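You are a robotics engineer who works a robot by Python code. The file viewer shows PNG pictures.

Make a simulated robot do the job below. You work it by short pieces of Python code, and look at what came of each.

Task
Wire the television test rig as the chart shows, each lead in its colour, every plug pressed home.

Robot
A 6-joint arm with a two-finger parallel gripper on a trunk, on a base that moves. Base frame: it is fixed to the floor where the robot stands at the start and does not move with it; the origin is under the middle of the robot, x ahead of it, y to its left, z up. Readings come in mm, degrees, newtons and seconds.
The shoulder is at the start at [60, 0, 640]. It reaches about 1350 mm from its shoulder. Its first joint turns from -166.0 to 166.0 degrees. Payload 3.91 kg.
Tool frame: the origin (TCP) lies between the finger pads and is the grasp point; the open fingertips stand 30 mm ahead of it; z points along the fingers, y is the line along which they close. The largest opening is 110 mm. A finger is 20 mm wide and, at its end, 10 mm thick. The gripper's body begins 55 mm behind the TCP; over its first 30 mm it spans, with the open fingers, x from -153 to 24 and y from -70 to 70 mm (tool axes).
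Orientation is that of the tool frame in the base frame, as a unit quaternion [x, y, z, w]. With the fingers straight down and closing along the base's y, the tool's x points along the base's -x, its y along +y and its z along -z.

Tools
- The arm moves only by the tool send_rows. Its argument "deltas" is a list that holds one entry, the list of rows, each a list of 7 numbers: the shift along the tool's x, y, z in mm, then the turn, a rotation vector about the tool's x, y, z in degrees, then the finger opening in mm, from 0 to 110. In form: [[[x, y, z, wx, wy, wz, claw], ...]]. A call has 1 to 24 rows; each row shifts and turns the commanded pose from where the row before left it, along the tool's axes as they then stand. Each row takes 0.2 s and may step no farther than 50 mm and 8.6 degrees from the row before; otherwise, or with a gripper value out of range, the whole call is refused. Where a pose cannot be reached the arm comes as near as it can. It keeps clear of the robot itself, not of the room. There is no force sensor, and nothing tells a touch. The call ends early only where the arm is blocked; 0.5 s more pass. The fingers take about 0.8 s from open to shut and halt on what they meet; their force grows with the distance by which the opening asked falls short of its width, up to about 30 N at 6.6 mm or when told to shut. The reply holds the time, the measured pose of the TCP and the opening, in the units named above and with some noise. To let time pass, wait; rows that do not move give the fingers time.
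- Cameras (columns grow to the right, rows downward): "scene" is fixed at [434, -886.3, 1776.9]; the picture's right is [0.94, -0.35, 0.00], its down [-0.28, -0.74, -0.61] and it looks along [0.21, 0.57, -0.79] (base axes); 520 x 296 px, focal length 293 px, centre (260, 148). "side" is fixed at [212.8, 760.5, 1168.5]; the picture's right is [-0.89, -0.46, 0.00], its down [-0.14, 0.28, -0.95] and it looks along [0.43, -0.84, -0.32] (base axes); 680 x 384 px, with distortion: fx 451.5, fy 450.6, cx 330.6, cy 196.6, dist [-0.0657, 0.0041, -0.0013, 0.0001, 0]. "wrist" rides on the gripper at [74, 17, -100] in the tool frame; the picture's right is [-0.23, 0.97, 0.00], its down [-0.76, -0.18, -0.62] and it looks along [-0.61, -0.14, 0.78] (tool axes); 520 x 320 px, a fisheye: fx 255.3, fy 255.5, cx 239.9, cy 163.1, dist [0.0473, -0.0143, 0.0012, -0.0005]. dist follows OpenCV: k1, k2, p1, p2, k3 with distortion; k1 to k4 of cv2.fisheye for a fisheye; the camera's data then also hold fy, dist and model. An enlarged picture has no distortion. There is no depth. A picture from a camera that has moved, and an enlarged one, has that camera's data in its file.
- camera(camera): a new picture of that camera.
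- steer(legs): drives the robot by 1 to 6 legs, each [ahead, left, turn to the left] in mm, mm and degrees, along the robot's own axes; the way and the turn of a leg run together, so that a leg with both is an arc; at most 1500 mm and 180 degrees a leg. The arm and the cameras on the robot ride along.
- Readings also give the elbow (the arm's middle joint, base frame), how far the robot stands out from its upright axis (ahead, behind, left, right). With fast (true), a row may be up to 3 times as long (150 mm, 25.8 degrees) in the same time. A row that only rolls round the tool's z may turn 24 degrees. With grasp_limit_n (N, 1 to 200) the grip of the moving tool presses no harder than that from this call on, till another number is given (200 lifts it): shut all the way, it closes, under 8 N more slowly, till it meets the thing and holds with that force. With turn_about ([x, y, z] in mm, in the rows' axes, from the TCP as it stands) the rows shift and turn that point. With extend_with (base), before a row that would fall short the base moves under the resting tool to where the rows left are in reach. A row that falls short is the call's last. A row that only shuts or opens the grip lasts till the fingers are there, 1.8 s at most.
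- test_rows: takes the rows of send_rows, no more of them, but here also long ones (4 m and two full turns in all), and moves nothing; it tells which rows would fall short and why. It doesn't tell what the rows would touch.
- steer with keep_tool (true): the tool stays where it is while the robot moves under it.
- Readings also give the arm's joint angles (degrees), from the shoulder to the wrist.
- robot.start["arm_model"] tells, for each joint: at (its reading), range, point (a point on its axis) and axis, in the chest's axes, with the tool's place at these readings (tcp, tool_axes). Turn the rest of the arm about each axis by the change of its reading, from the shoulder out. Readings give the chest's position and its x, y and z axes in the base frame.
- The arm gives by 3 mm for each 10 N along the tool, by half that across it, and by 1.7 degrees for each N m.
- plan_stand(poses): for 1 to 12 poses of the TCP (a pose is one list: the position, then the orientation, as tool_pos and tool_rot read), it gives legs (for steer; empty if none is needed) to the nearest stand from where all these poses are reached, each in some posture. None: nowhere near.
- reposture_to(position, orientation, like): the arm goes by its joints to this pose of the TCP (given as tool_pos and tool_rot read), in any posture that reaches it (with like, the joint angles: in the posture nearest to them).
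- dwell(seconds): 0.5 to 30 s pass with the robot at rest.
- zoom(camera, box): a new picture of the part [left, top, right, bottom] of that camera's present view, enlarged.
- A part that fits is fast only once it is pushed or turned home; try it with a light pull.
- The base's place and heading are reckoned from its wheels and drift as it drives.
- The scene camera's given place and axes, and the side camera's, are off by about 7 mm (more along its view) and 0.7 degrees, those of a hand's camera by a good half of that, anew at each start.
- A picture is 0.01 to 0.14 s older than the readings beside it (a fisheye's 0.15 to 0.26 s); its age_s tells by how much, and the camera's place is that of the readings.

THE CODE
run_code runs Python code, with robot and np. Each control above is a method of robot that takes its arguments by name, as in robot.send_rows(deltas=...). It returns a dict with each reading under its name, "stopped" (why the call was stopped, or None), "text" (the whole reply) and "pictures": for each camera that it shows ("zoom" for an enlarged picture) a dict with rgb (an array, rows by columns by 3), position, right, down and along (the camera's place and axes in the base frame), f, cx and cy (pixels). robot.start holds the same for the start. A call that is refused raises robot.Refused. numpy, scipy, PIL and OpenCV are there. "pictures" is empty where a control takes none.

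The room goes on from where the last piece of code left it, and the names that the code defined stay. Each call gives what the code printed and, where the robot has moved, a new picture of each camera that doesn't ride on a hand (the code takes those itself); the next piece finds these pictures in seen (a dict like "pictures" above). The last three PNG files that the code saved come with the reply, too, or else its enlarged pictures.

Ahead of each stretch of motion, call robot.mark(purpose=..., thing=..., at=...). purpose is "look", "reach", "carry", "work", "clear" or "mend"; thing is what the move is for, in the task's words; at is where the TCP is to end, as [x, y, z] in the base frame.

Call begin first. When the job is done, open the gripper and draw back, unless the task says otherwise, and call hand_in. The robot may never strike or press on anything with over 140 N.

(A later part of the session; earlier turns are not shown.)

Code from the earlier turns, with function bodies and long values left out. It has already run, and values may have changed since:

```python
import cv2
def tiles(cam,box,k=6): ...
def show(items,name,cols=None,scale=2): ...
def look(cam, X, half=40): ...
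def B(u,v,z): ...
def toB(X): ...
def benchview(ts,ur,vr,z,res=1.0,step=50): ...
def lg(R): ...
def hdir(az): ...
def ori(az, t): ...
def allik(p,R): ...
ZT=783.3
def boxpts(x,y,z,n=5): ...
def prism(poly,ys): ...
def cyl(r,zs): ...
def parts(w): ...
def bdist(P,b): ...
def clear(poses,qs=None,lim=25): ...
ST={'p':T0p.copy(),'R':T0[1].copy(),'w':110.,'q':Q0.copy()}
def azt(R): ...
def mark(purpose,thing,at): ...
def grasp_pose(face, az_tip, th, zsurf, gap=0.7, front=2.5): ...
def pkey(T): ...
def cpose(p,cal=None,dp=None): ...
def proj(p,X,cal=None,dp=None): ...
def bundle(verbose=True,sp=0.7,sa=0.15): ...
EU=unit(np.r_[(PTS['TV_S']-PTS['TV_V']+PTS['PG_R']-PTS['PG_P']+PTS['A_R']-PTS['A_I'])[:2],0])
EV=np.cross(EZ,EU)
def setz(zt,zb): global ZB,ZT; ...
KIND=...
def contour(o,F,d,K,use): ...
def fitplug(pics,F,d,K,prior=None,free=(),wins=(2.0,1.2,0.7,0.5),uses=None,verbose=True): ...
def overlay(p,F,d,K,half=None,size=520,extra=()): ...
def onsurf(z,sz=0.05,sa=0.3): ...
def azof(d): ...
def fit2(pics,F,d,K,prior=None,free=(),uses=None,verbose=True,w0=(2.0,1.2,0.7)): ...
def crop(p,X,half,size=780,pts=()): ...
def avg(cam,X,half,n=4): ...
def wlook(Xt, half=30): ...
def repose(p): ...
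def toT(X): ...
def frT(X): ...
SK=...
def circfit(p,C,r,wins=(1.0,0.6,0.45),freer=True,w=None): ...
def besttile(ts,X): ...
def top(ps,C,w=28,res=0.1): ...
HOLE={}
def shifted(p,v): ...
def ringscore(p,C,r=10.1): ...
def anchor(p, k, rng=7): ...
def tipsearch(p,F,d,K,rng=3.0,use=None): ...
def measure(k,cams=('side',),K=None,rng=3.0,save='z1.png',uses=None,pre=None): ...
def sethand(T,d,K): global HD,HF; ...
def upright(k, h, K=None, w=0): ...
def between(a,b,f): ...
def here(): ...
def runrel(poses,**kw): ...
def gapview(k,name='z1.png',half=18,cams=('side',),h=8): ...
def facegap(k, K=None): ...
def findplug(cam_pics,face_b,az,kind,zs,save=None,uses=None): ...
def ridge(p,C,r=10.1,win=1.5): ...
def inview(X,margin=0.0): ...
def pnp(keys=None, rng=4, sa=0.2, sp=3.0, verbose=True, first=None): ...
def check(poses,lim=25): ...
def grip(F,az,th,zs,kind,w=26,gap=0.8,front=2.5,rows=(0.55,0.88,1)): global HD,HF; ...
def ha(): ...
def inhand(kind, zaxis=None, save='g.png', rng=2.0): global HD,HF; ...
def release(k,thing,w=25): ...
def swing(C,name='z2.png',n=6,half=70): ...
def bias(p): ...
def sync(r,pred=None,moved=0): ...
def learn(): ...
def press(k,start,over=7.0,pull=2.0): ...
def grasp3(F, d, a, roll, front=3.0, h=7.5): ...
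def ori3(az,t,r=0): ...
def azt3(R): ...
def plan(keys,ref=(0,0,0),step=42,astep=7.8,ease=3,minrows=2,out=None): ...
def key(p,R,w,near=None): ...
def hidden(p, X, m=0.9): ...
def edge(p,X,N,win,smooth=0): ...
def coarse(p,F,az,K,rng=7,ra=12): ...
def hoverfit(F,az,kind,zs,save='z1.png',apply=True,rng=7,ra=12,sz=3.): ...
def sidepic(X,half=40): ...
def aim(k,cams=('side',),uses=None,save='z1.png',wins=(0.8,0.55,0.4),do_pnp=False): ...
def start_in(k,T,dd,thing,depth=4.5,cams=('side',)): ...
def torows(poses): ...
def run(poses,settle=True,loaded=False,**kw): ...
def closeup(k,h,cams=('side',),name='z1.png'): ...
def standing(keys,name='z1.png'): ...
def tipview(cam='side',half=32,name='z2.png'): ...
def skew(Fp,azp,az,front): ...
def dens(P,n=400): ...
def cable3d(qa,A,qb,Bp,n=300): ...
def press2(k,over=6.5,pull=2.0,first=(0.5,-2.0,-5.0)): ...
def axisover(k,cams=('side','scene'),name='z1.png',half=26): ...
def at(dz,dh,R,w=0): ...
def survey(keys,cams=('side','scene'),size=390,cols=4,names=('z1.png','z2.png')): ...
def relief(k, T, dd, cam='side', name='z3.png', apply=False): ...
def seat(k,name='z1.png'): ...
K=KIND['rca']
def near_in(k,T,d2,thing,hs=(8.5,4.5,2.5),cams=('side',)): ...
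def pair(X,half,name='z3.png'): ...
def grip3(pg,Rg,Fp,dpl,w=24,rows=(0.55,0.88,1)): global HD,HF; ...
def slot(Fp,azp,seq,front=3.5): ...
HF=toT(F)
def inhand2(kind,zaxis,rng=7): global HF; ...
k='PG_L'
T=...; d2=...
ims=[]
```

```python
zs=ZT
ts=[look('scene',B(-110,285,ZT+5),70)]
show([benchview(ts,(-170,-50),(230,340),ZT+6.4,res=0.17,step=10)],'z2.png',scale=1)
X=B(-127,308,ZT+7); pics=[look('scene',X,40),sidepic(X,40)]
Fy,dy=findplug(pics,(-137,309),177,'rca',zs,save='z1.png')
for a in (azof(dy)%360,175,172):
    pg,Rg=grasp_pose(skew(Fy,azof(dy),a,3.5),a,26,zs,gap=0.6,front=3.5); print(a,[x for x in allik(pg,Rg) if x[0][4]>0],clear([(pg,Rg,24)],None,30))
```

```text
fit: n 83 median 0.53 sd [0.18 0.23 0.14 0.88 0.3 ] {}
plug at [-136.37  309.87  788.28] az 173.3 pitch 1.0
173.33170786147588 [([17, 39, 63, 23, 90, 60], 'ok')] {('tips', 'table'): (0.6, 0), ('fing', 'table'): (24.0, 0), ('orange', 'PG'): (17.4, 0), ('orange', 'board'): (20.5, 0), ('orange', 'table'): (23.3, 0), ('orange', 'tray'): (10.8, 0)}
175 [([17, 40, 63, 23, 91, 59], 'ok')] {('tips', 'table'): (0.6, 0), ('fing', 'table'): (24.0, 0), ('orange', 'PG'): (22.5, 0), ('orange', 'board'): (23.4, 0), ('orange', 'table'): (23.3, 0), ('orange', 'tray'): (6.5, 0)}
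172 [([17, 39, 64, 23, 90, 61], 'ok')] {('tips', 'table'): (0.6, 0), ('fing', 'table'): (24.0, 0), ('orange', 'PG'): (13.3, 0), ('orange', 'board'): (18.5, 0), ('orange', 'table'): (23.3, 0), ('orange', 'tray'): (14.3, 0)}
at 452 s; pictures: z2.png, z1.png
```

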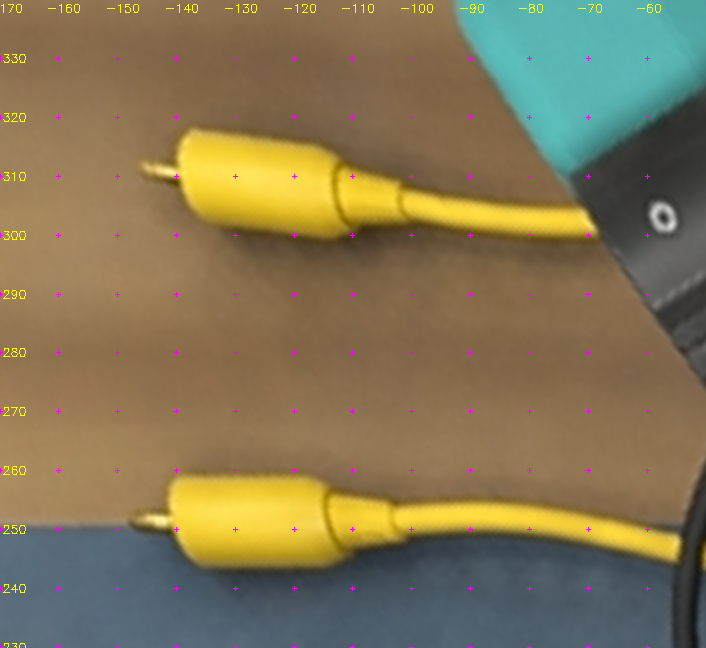

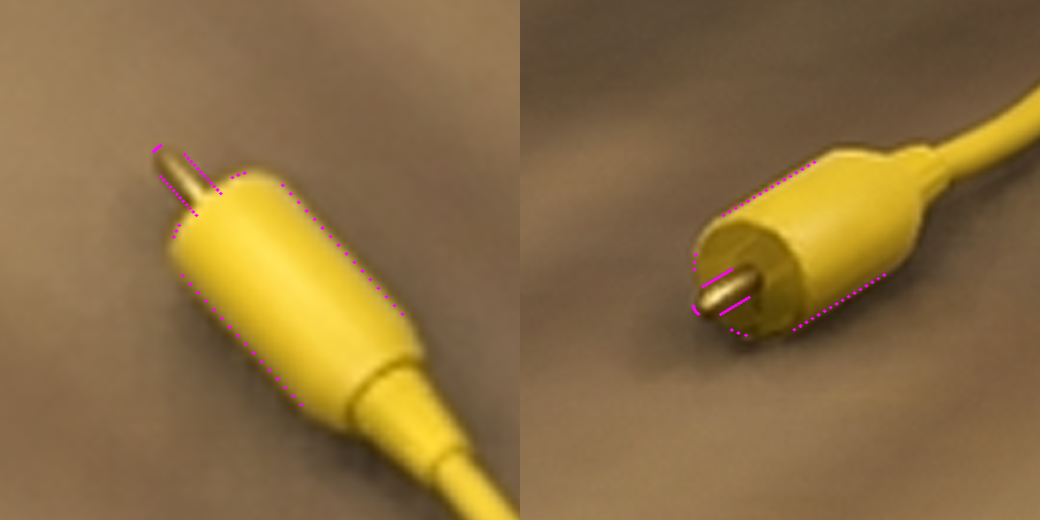

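```python
az=172.6; th=26; front=3.5; F=B(-136.4,309.8,zs+K['rb'])
pg,Rg=grasp_pose(F,az,th,zs,gap=0.6,front=front)
k0=release('PG_L','white lead (pattern generator left)',w=21)
keys=[k0,(B(-8,258,950),-46,50,25),(B(-80,295,950),-20,10,30),(pg+[0,0,72],-8,-21,32),(pg+[0,0,24],az-180,-th,32)]
poses=plan(keys,ease=3,out=4)
if check(poses):
    mark('reach','yellow lead',pg)
    r=run(poses)
    Fq,aq=hoverfit(F,az,'rca',zs,apply=False,sz=0.4)
    tipview()
    X=B(30,270,830); show([crop(look(c,X,110),X,110,700)[1] for c in ('scene','side')],'z3.png',scale=1)
```

```text
t 453.4 read-plan [ 0.42 -0.01  2.18] [ 0.09  0.06 -0.4 ] width 21.0 q [ 14.3  45.1  57.5 -58.6 107.2 113.4]
rows 18 max step 40.9 7.6 | q min [ 10.  34.  50. -59.  88.  62.] max [ 17.  46.  62.  23. 110. 112.] end [17. 38. 62. 23. 92. 62.] dq [1. 3. 3. 7. 4. 5.] 
near: {('tips', 'PG'): (8.9, 0), ('tips', 'plug PG_R'): (18.3, 0), ('tips', 'plug PG_L'): (3.8, 0), ('fing', 'PG'): (18.5, 0), ('fing', 'plug PG_L'): (20.5, 0), ('cam', 'tray'): (12.1, 0), ('orange', 'PG'): (15.1, 17), ('tips', 'table'): (24.6, 17), ('orange', 'tray'): (18.5, 17)}
t 458.0 read-plan [0.35 0.37 1.27] [-0.18 -0.06 -0.28] width 31.7 q [17.1 38.2 61.8 23.  91.6 61.9]
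fit: n 45 median 0.28 sd [0.03 0.11 0.31 0.38 1.02] {}
plug at [-137.84  310.71  789.02] az 172.9 pitch -0.4 hand is higher than thought by -1.22
at 458 s; pictures: scene, side, z1.png, z2.png, z3.png
```

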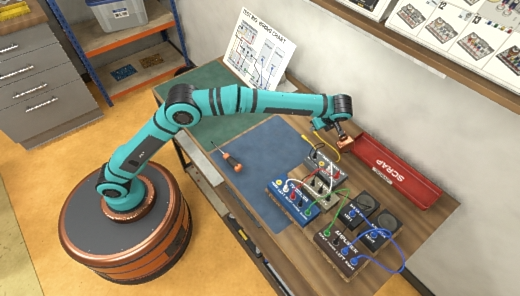

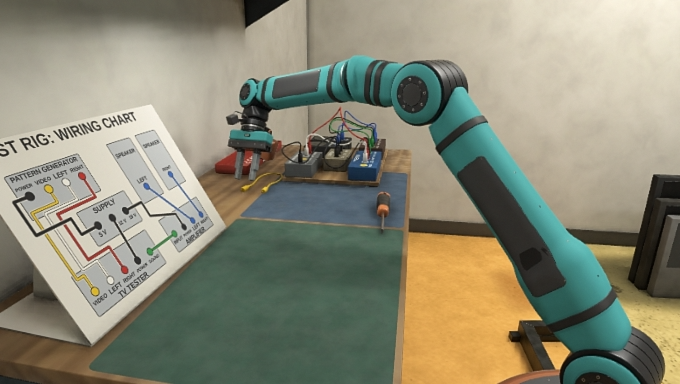

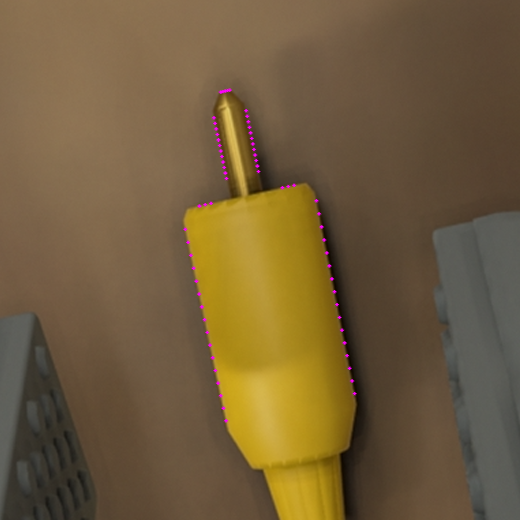

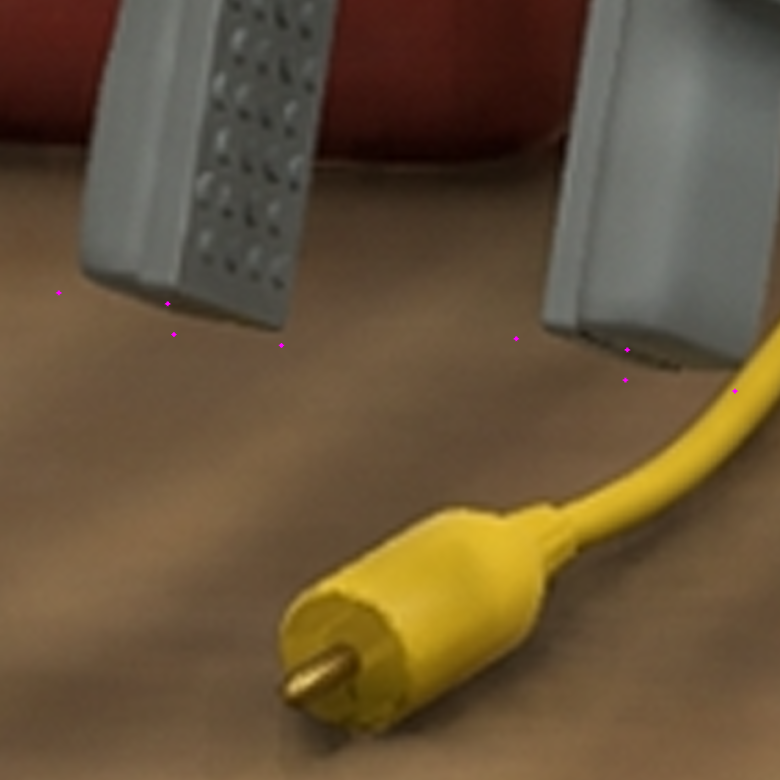

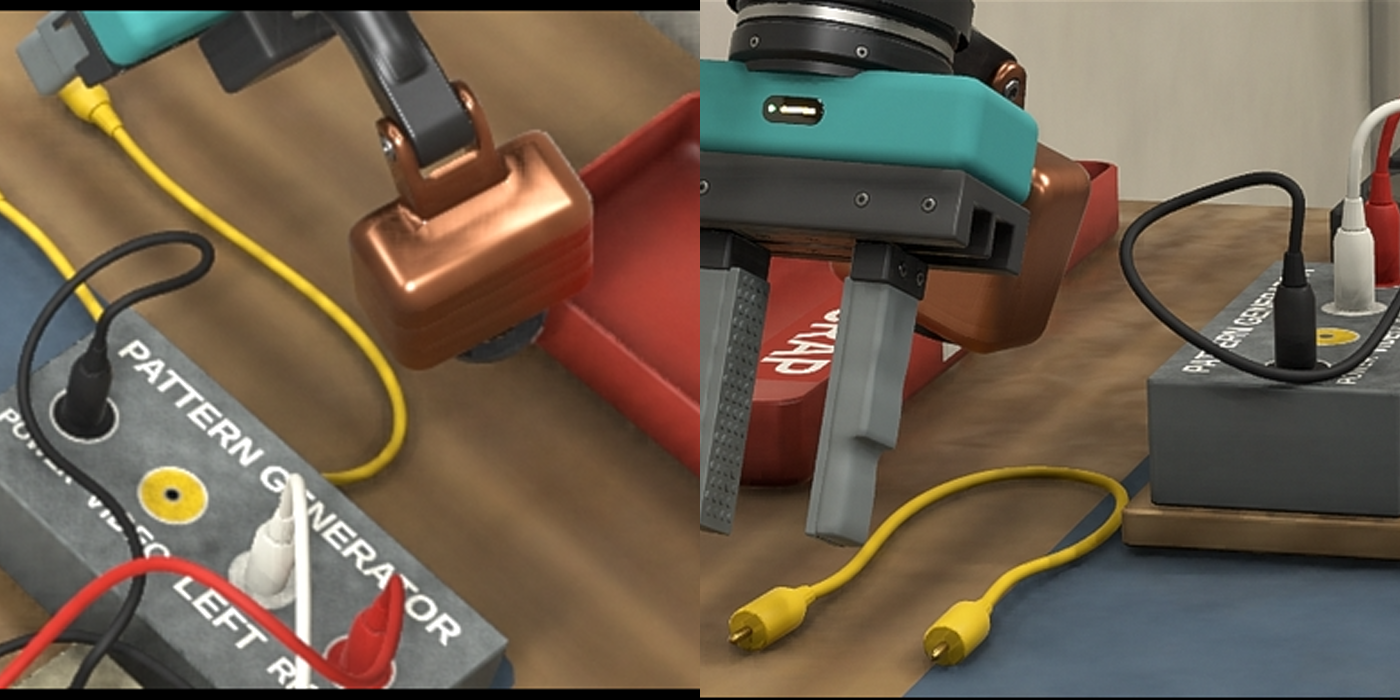

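```python
ST['p']=ST['p']+[0,0,0.6]
F=B(*toB(Fq)[:2],zs+K['rb']); az=172.8
r=grip(F,az,th,zs,'rca',w=24,front=front,gap=0.7)
inhand2('rca',zs+K['rb'],rng=3); tipview()
```

```text
rows 4 max step 14.2 0.3 | q min [17. 38. 63. 23. 90. 61.] max [17. 39. 64. 23. 91. 61.] end [17. 39. 64. 23. 90. 61.] dq [0. 0. 1. 0. 1. 1.] 
near: {('tips', 'table'): (0.7, 2)}
t 459.9 read-plan [ 0.39  0.56 -0.05] [-0.08 -0.04  0.02] width 11.3 q [17.  38.6 63.7 23.  89.7 60.7]
hand [11.79  0.   34.31] 64.0
  in hand [11.54  0.   34.19] rim [-0.04 -0.03 -0.02 -0.05 -0.06 -0.02]
front 3.216639507750932
at 460 s; pictures: scene, side, g.png, z2.png
```

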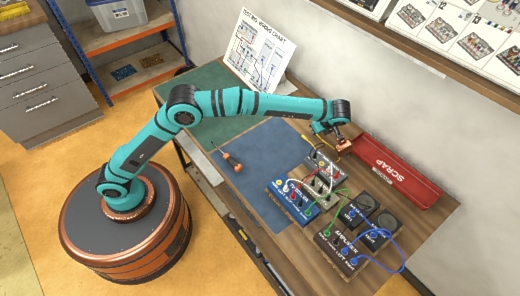

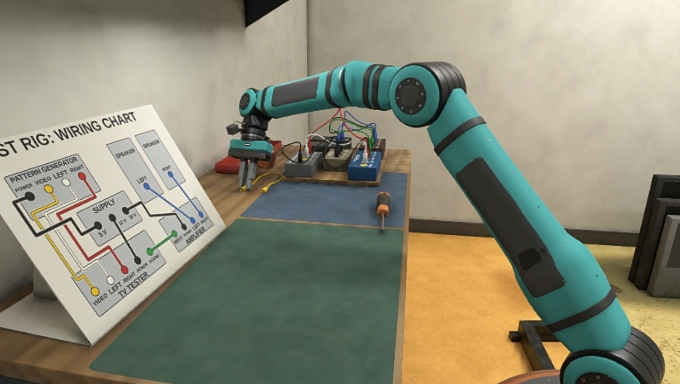

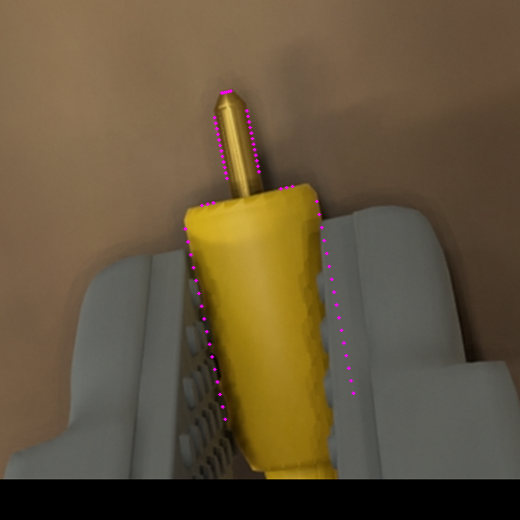

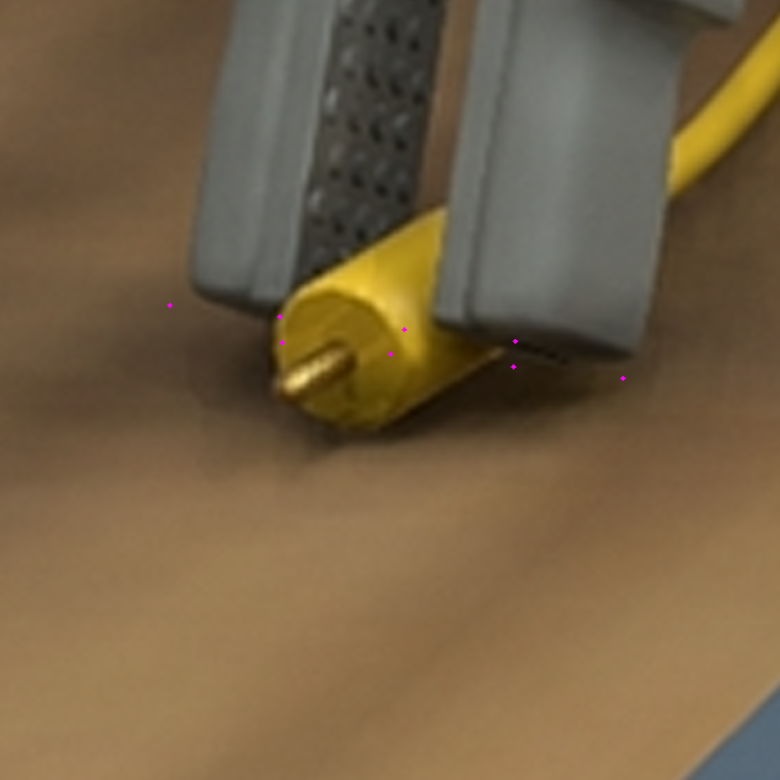

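```python
tl=ha(); k='TV_V'; AZ=110
keys=[(B(-137,311,830),-7,-23,0),(B(-108,308,925),8,5,0),(B(-90,290,1008),42,35,0),(B(-95,250,1083),73,56,0),(B(-135,208,1133),89,63,0),(B(-213,100,1137),104,tl,0),(B(-245,-12,1134),AZ,tl,0)]
poses=plan(keys,ref=HF,ease=3,out=7)
R_=ori(AZ,tl); p_=HOLE[k]-R_@HF; print(allik(p_,R_),clear([(p_,R_,21)],None,20))
if check(poses):
    mark('carry','yellow lead (TV tester video)',p_+[0,0,25])
    r=run(poses)
    r=robot.dwell(seconds=3.0)
    swing(B(-259,28,870),n=6,half=80)
```

```text
[([48, 15, 106, -110, -72, 63], 'ok'), ([48, 15, 106, 70, 72, -117], 'ok')] {('tips', 'TV'): (3.2, 0), ('tips', 'plug TV_L'): (7.4, 0), ('fing', 'TV'): (13.3, 0), ('fing', 'plug TV_L'): (0.4, 0)}
rows 28 max step 41.9 7.8 | q min [ 10. -12.  55. -15.  35. -85.] max [ 36.  38. 104.  64.  93.  63.] end [ 36. -12. 104.  64.  74. -85.] dq [ 2.  3.  3. 15.  7. 17.] 
near: {('tips', 'table'): (14.6, 0), ('orange', 'PG'): (16.7, 0), ('orange', 'tray'): (12.1, 0), ('orange', 'shelf'): (18.9, 16)}
t 467.4 read-plan [-1.74  0.56  0.23] [-0.05  0.13 -0.14] width 11.1 q [ 36.  -11.5 104.2  63.5  73.3 -84.8]
at 472 s; pictures: scene, side, z2.png
```

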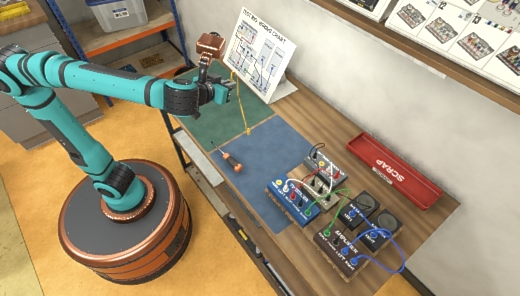

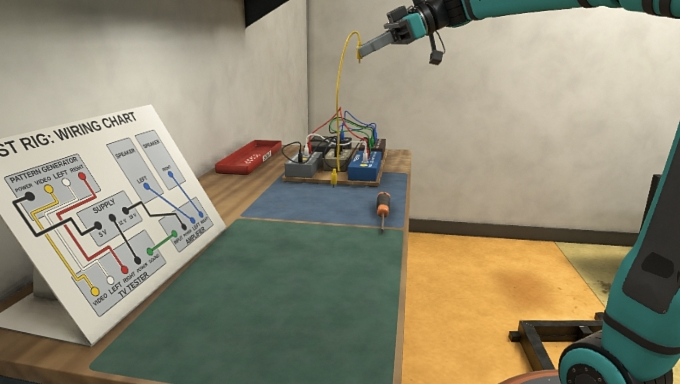

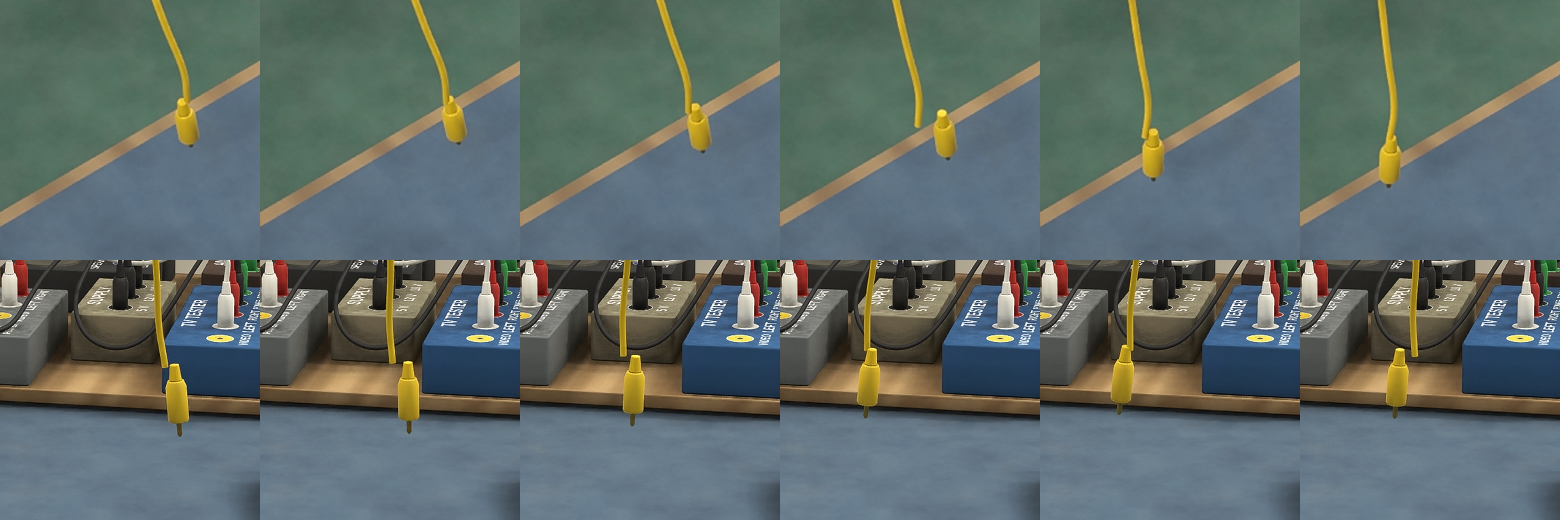

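```python
hf=HOLE[k]+[0,0,K['lp']+16]
keys=[(B(-238,-12,1068),AZ,tl,0),(B(-145,-8,980),AZ,tl,0),(B(-38,-2,902),AZ,tl,0),(hf,AZ,tl,0)]
poses=plan(keys,ref=HF,step=36,ease=3,out=5)
if check(poses):
    r=run(poses)
    pnp(first='TV_V',rng=6)
    T,dd=aim(k,wins=(1.5,0.8,0.55,0.4)); d2=relief(k,T,dd)
    ts=tiles('scene',[215,115,360,235]); show([benchview(ts,(-320,160),(-100,260),ZT+6,res=0.5)],'z2.png',scale=1)
```

```text
rows 14 max step 35.0 0.1 | q min [  36.  -12.  105.   64.   71. -115.] max [ 48.  14. 112.  69.  73. -86.] end [  48.   14.  105.   69.   73. -115.] dq [2. 3. 3. 1. 1. 4.] 
near: {('tips', 'plug TV_L'): (18.0, 13), ('fing', 'plug TV_L'): (12.1, 13)}
t 479.8 read-plan [ 2.02  0.33 -2.05] [-0.09  0.19 -0.18] width 11.0 q [  47.6   14.4  104.6   69.1   73.  -114.7]
  pnp {'TV_V': 72} res 0.05 shift [ 0.79  1.76 -0.51] turn [-0.09 -0.12 -0.  ] sd [0.39 0.26 0.1  0.09 0.09 0.2 ]
fit: n 81 median 0.82 sd [0.07 0.05 0.04 0.37 0.48] {}
  predicted tip-hole [ 2.51  1.89 13.77] | fitted [ 2.89  0.64 13.61] tilt [ 0.24 -0.7 ]
  relief off by -0.45 along [ 0.11 -0.99  0.01] -> -0.7 deg
at 480 s; pictures: scene, side, z1.png, z3.png, z2.png
```

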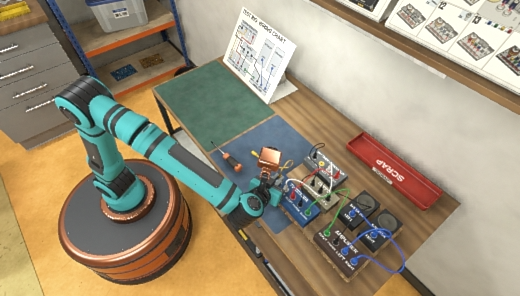

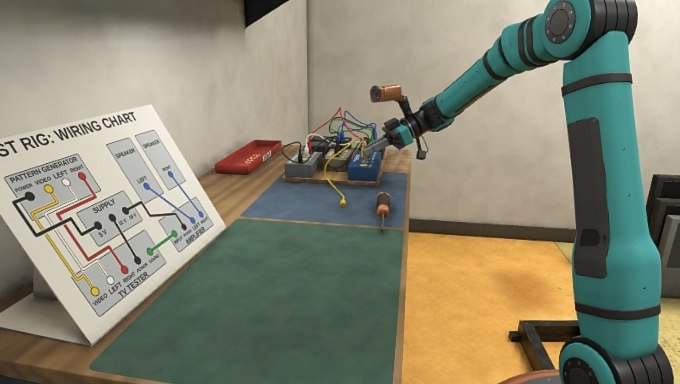

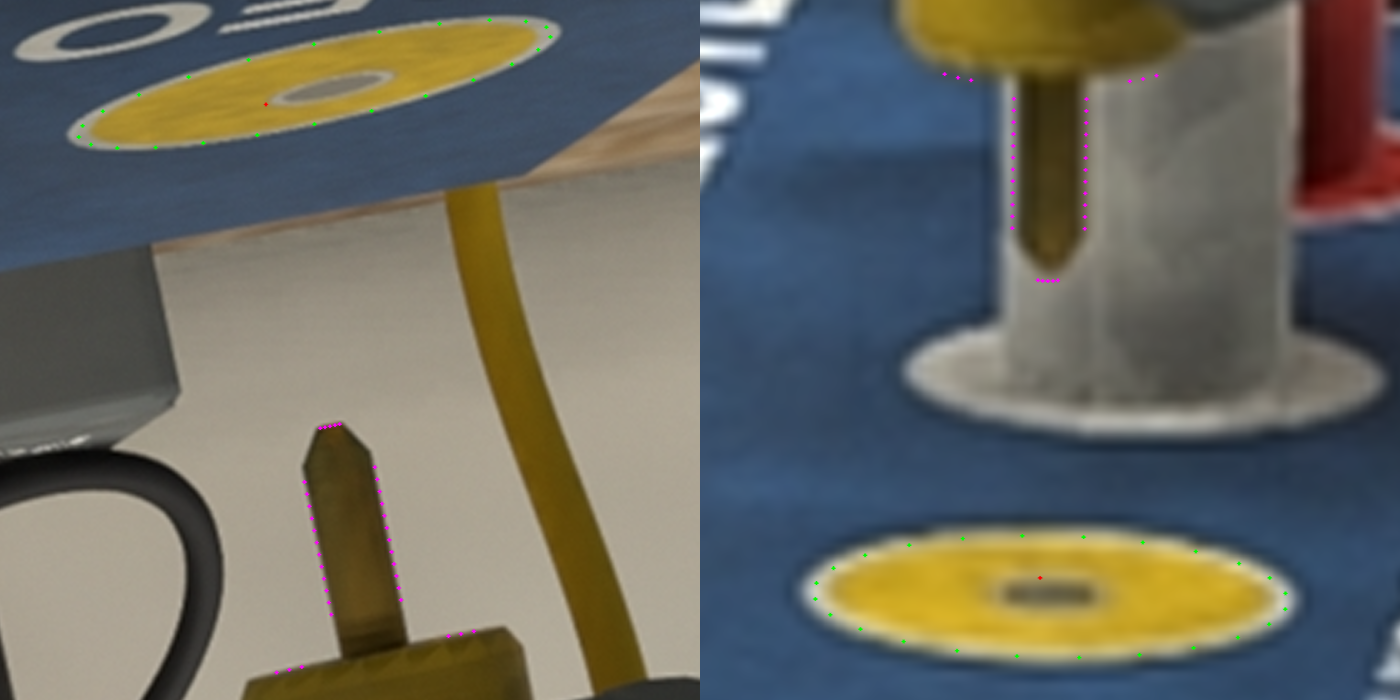

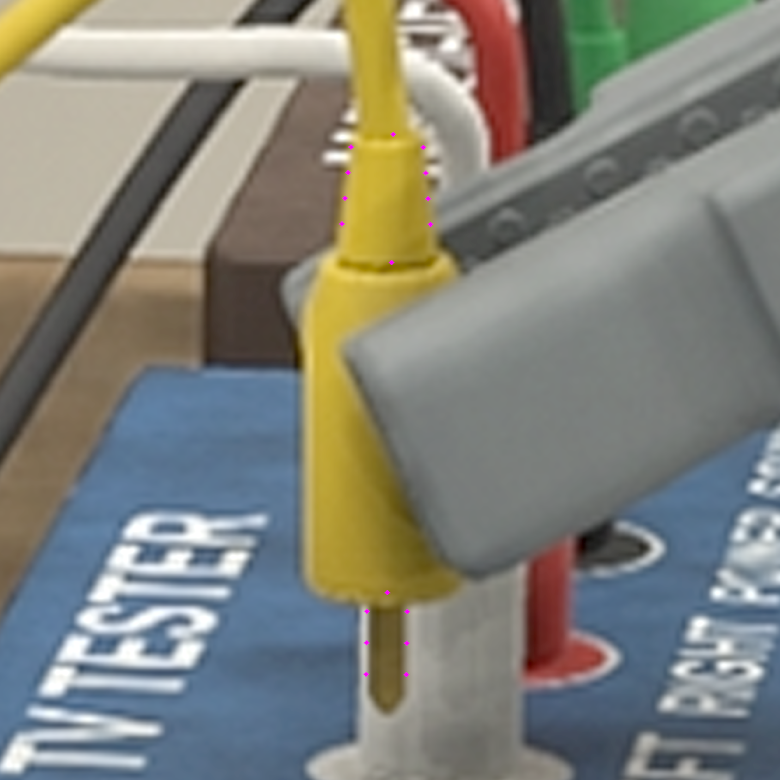

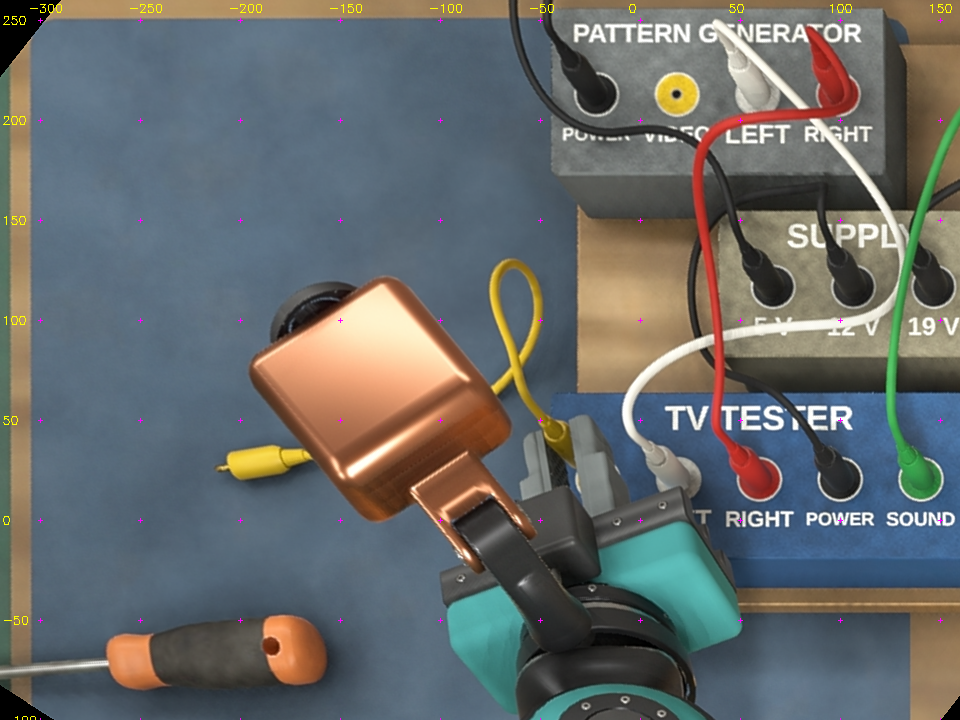

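```python
near_in(k,T+[0,0,0.2],d2,'yellow lead (TV tester video)',hs=(8.5,4.5,2.2))
```

```text
plug angle 65.14957252084052
rows 3 max step 6.6 1.4 | q min [  48.   15.  106.   71.   73. -117.] max [  48.   15.  106.   71.   73. -116.] end [  48.   15.  106.   71.   73. -117.] dq [0. 0. 1. 2. 0. 2.] 
near: {}
t 481.4 read-plan [-0.62 -1.95  1.04] [ 0.24 -0.16 -0.05] width 11.0 q [  47.8   14.8  106.    71.    73.3 -116.8]
at 481 s; pictures: scene, side, z1.png
```

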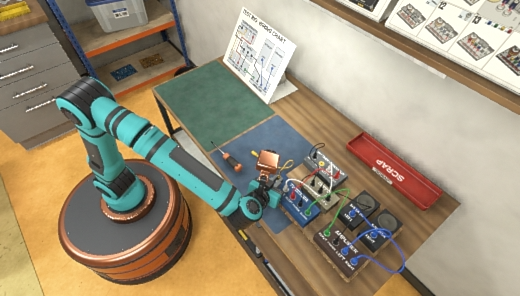

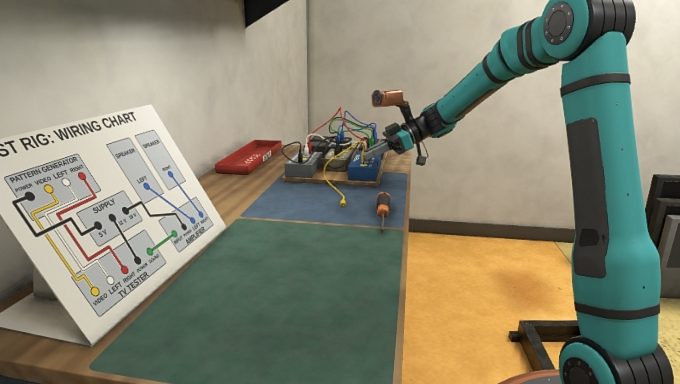

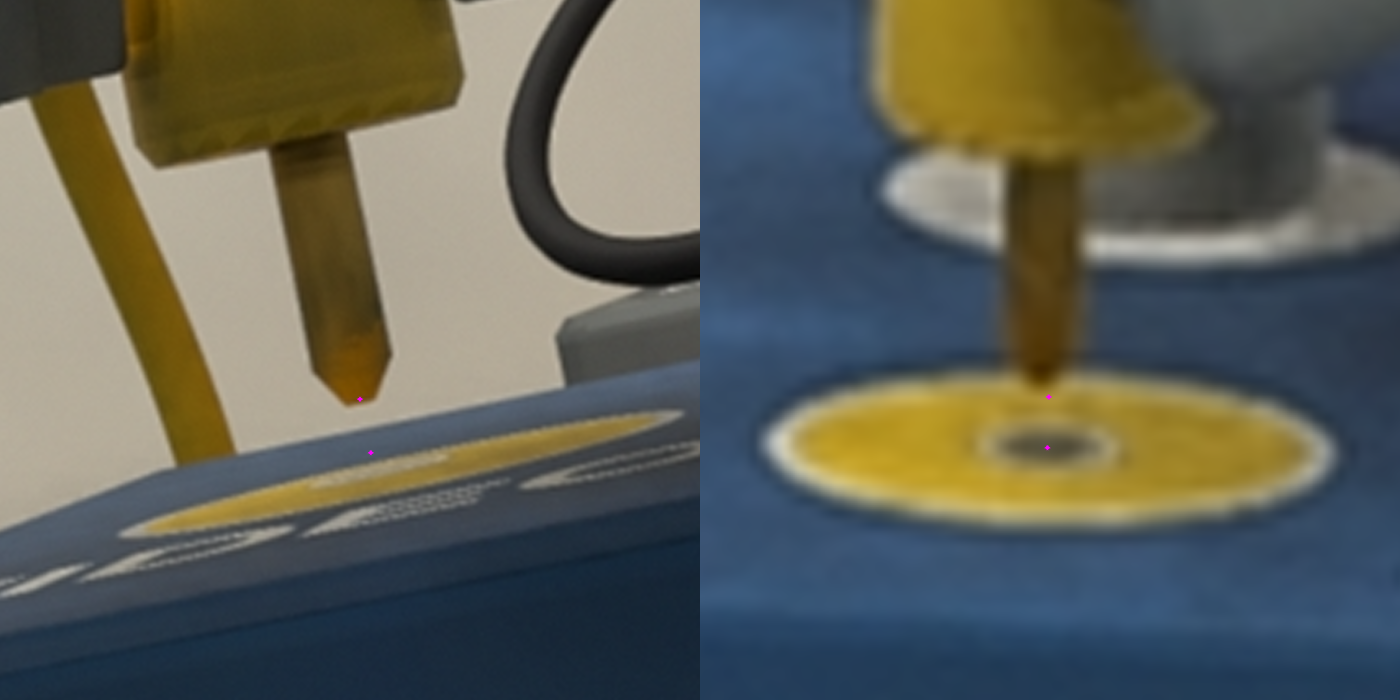

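```python
ST['p']=ST['p']+[0,0,0.3]+0.15*EV
r=press2(k,over=7.0)
seat(k)
qa,qb=pair(B(-192,29,ZT+10),35,'z2.png')
qc,qd=pair(B(-90,70,830),130,'z3.png')
```

```text
t 482.9 read-plan [-0.59 -2.39  6.16] [ 0.64 -0.81  0.01] width 11.0 q [  48.    15.6  106.8   72.    73.3 -118.7]
t 484.2 read-plan [-0.23 -1.    0.14] [-0.09  0.12  0.03] width 10.9 q [  47.8   15.2  106.6   70.9   72.8 -117.9]
at 484 s; pictures: scene, side, z1.png, z2.png, z3.png
```

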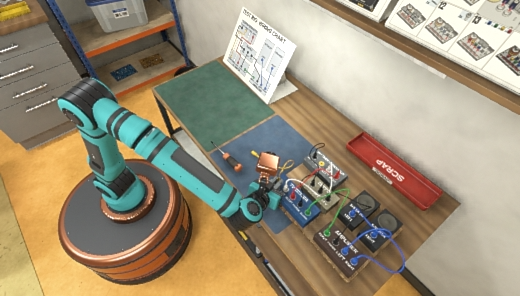

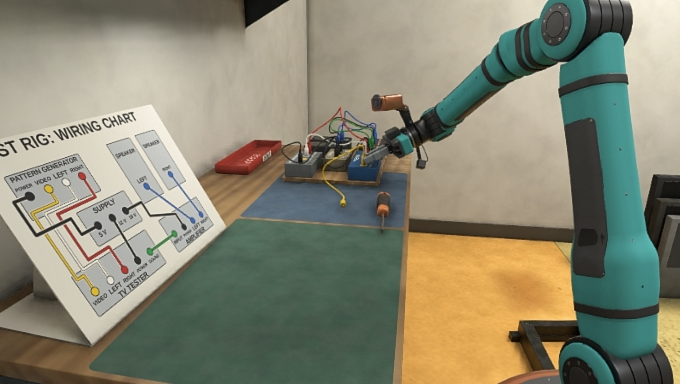

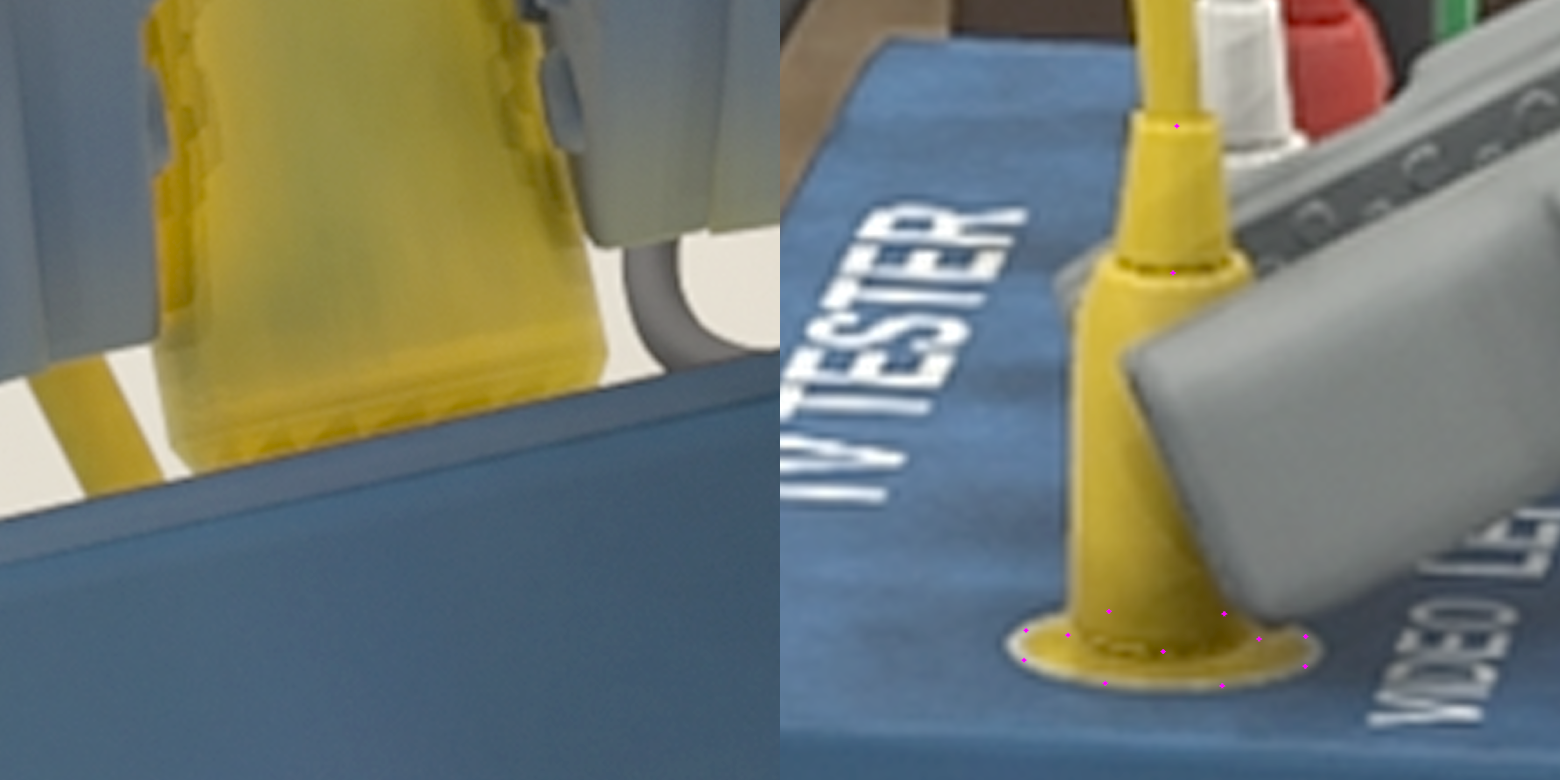

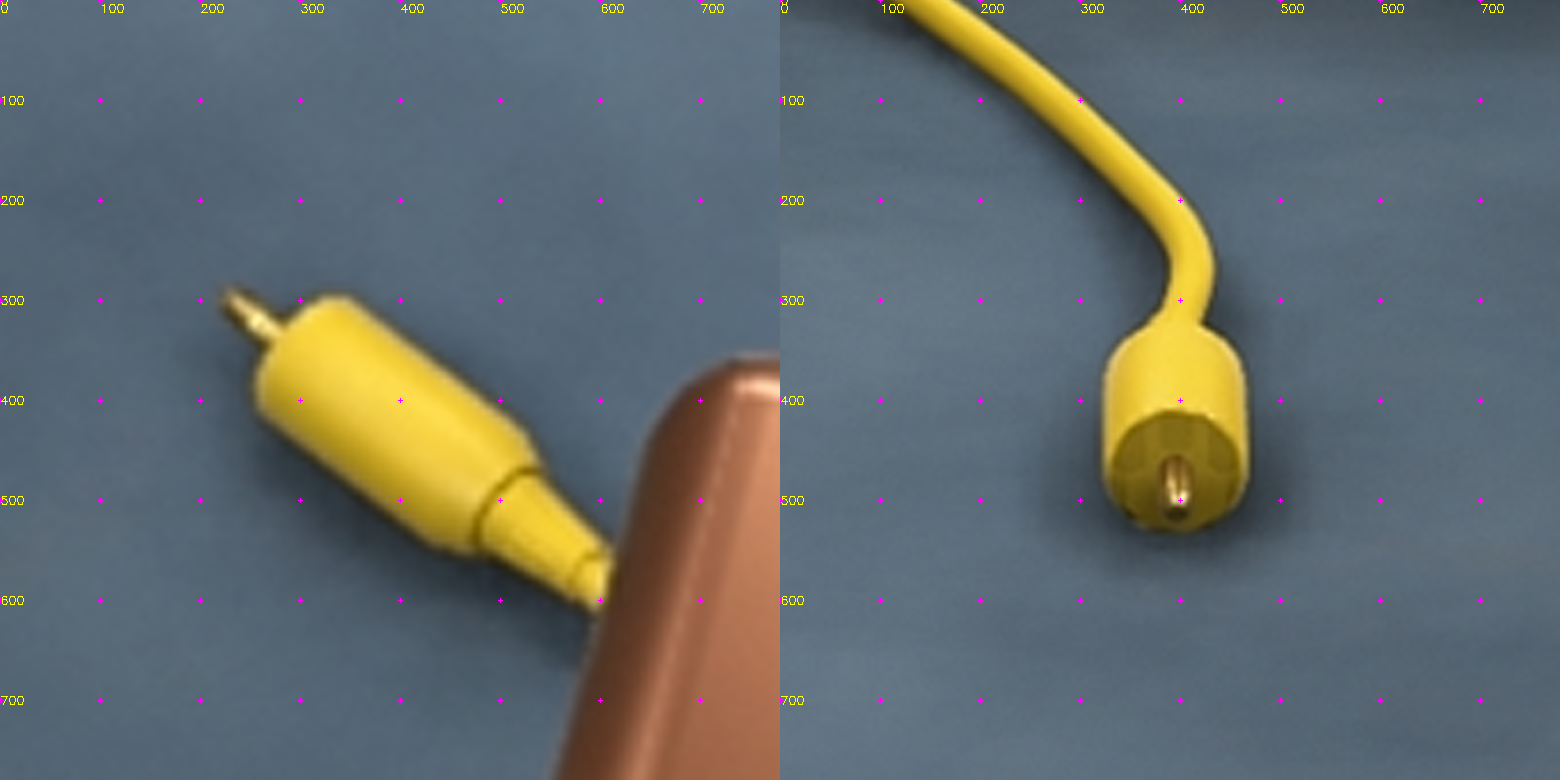

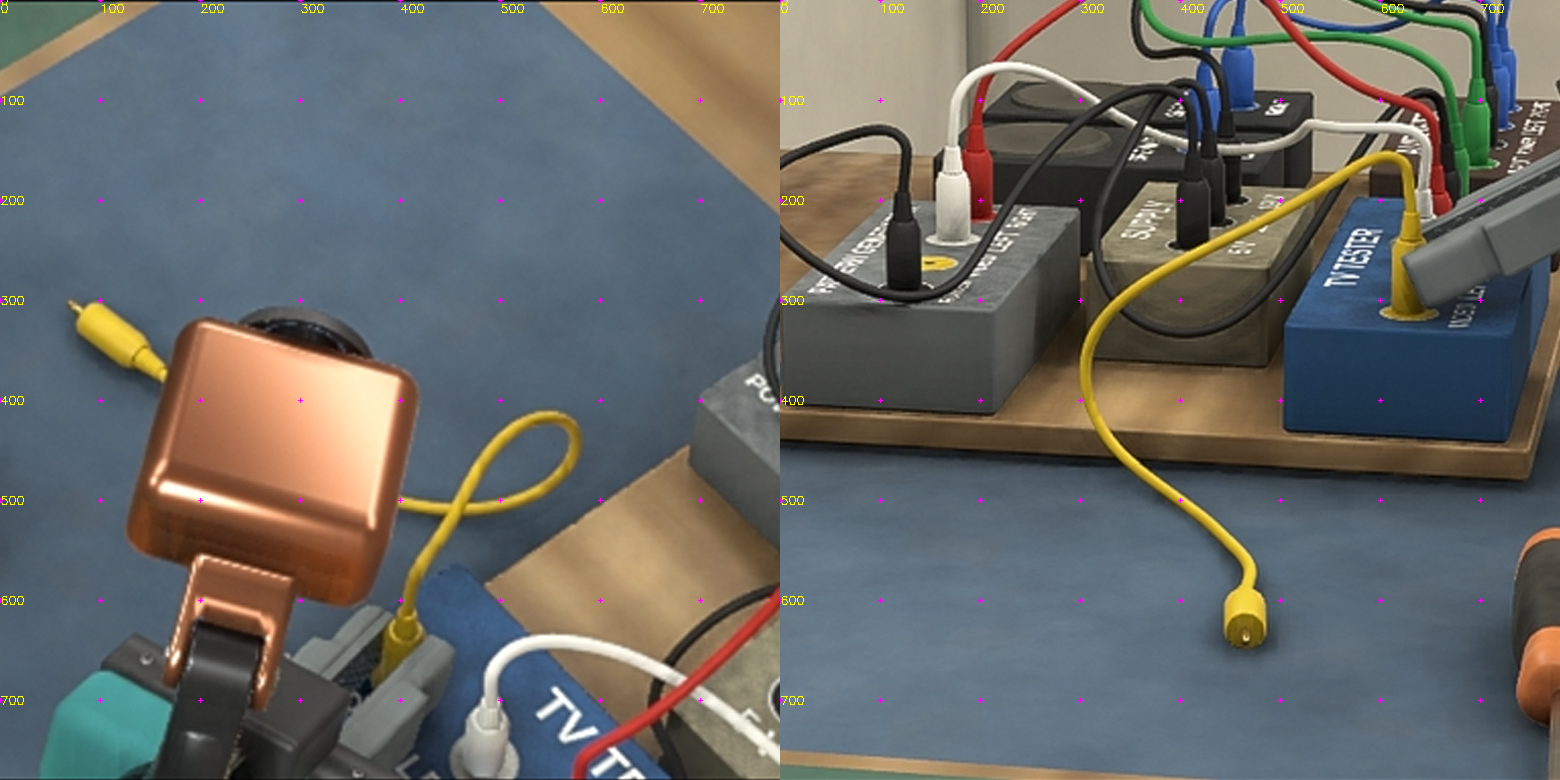

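```python
def heightview(ks,name='z2.png',size=390):
    ims=[]
    for kk in ks:
        c=HOLE[kk]+[0,0,31]; p=sidepic(c,40); im=crop(p,c,11,size,[HOLE[kk]+[0,0,h] for h in (26,36)])[1]; cv2.putText(im,kk,(4,18),0,0.6,(255,255,0),2); ims.append(im)
    if name: show(ims,name,scale=1)
    return ims
i0=heightview([k,'TV_L'],None)
mark('mend','yellow lead (TV tester video): did not hold the pull',upright(k,-K['lp'])[0])
lp=K['lp']
r=runrel([upright(k,h) for h in (-3.5,1.0,2.2)]); closeup(k,2.2)
show(i0,'z2.png',scale=1)
```

```text
t 485.7 read-plan [ 0.32 -3.01  0.88] [ 0.1  -0.14  0.09] width 10.9 q [  47.9   14.8  105.9   70.8   73.5 -116.9]
at 486 s; pictures: scene, side, z1.png, z2.png
```

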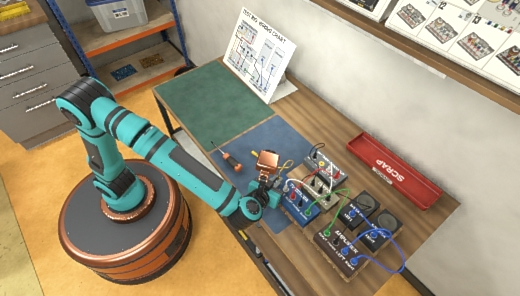

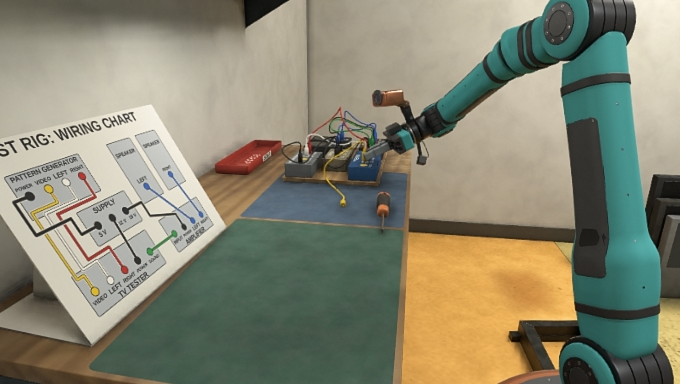

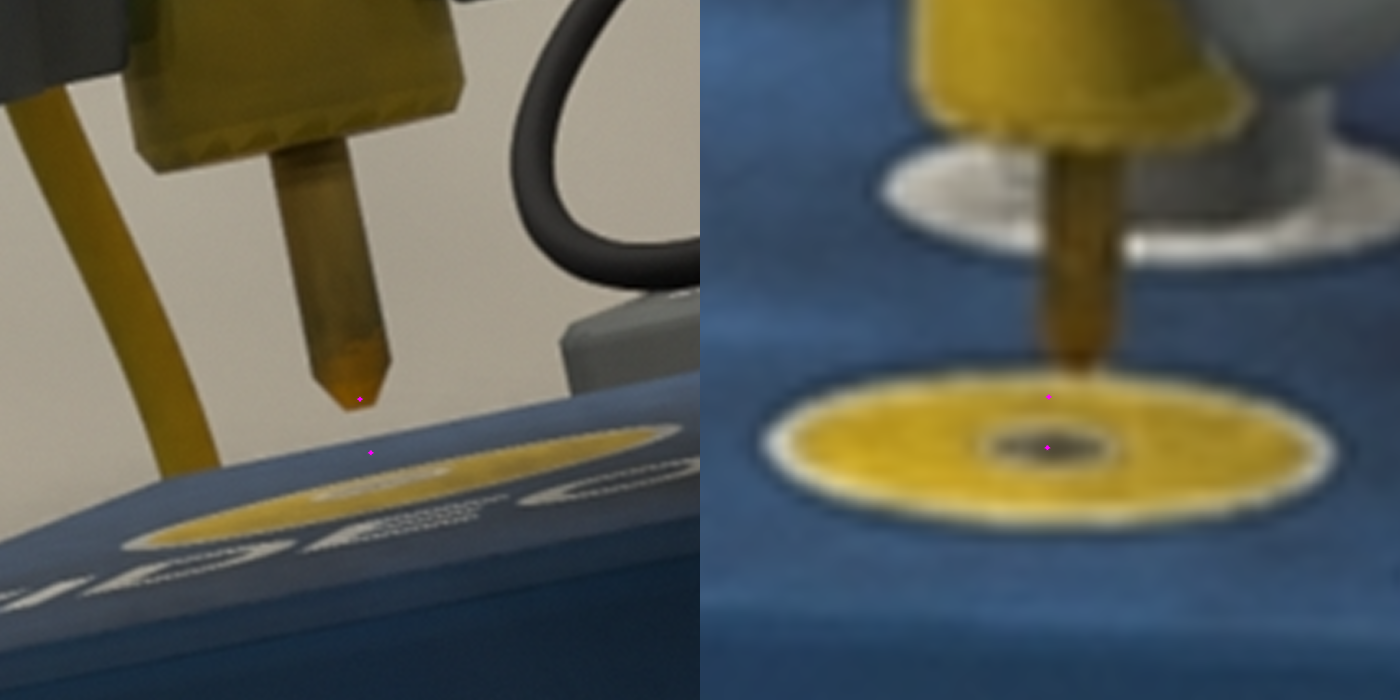

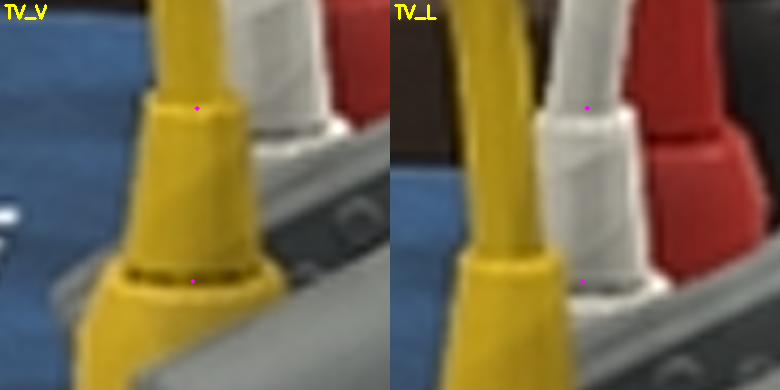

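```python
ST['p']=ST['p']+0.15*EU-0.95*EV+[0,0,0.7]
def press3(k,first,over=8.0,fwd=1.0):
    lp=KIND[SK[k]]['lp']; h=hdir(azt(ST['R'])[0]); ps=[upright(k,x) for x in first]
    for x,f in ((-lp,0.4),(-lp-0.55*over,0.7),(-lp-over,1),(-lp-over,1)):
        p,R,w=upright(k,x); ps.append((p+f*fwd*h,R,w))
    return runrel(ps,settle=False)
def pull3(k,pull=2.0):
    lp=KIND[SK[k]]['lp']; return runrel([upright(k,h) for h in (-lp-2.5,-lp+pull)])
r=press3(k,(1.8,0.3,-2.2,-5.5))
i1=heightview([k],None)
r=pull3(k)
i2=heightview([k,'TV_L'],None); show(i1+i2,'z2.png',scale=1); seat(k)
```

```text
t 487.3 read-plan [ 0.23 -3.2   8.18] [ 0.54 -0.84  0.18] width 10.9 q [  47.9   15.6  106.7   72.    73.3 -118.9]
t 488.9 read-plan [-0.04 -0.88  0.06] [-0.18  0.35  0.16] width 10.8 q [  47.8   15.1  106.5   70.6   72.8 -117.7]
at 489 s; pictures: scene, side, z2.png, z1.png
```

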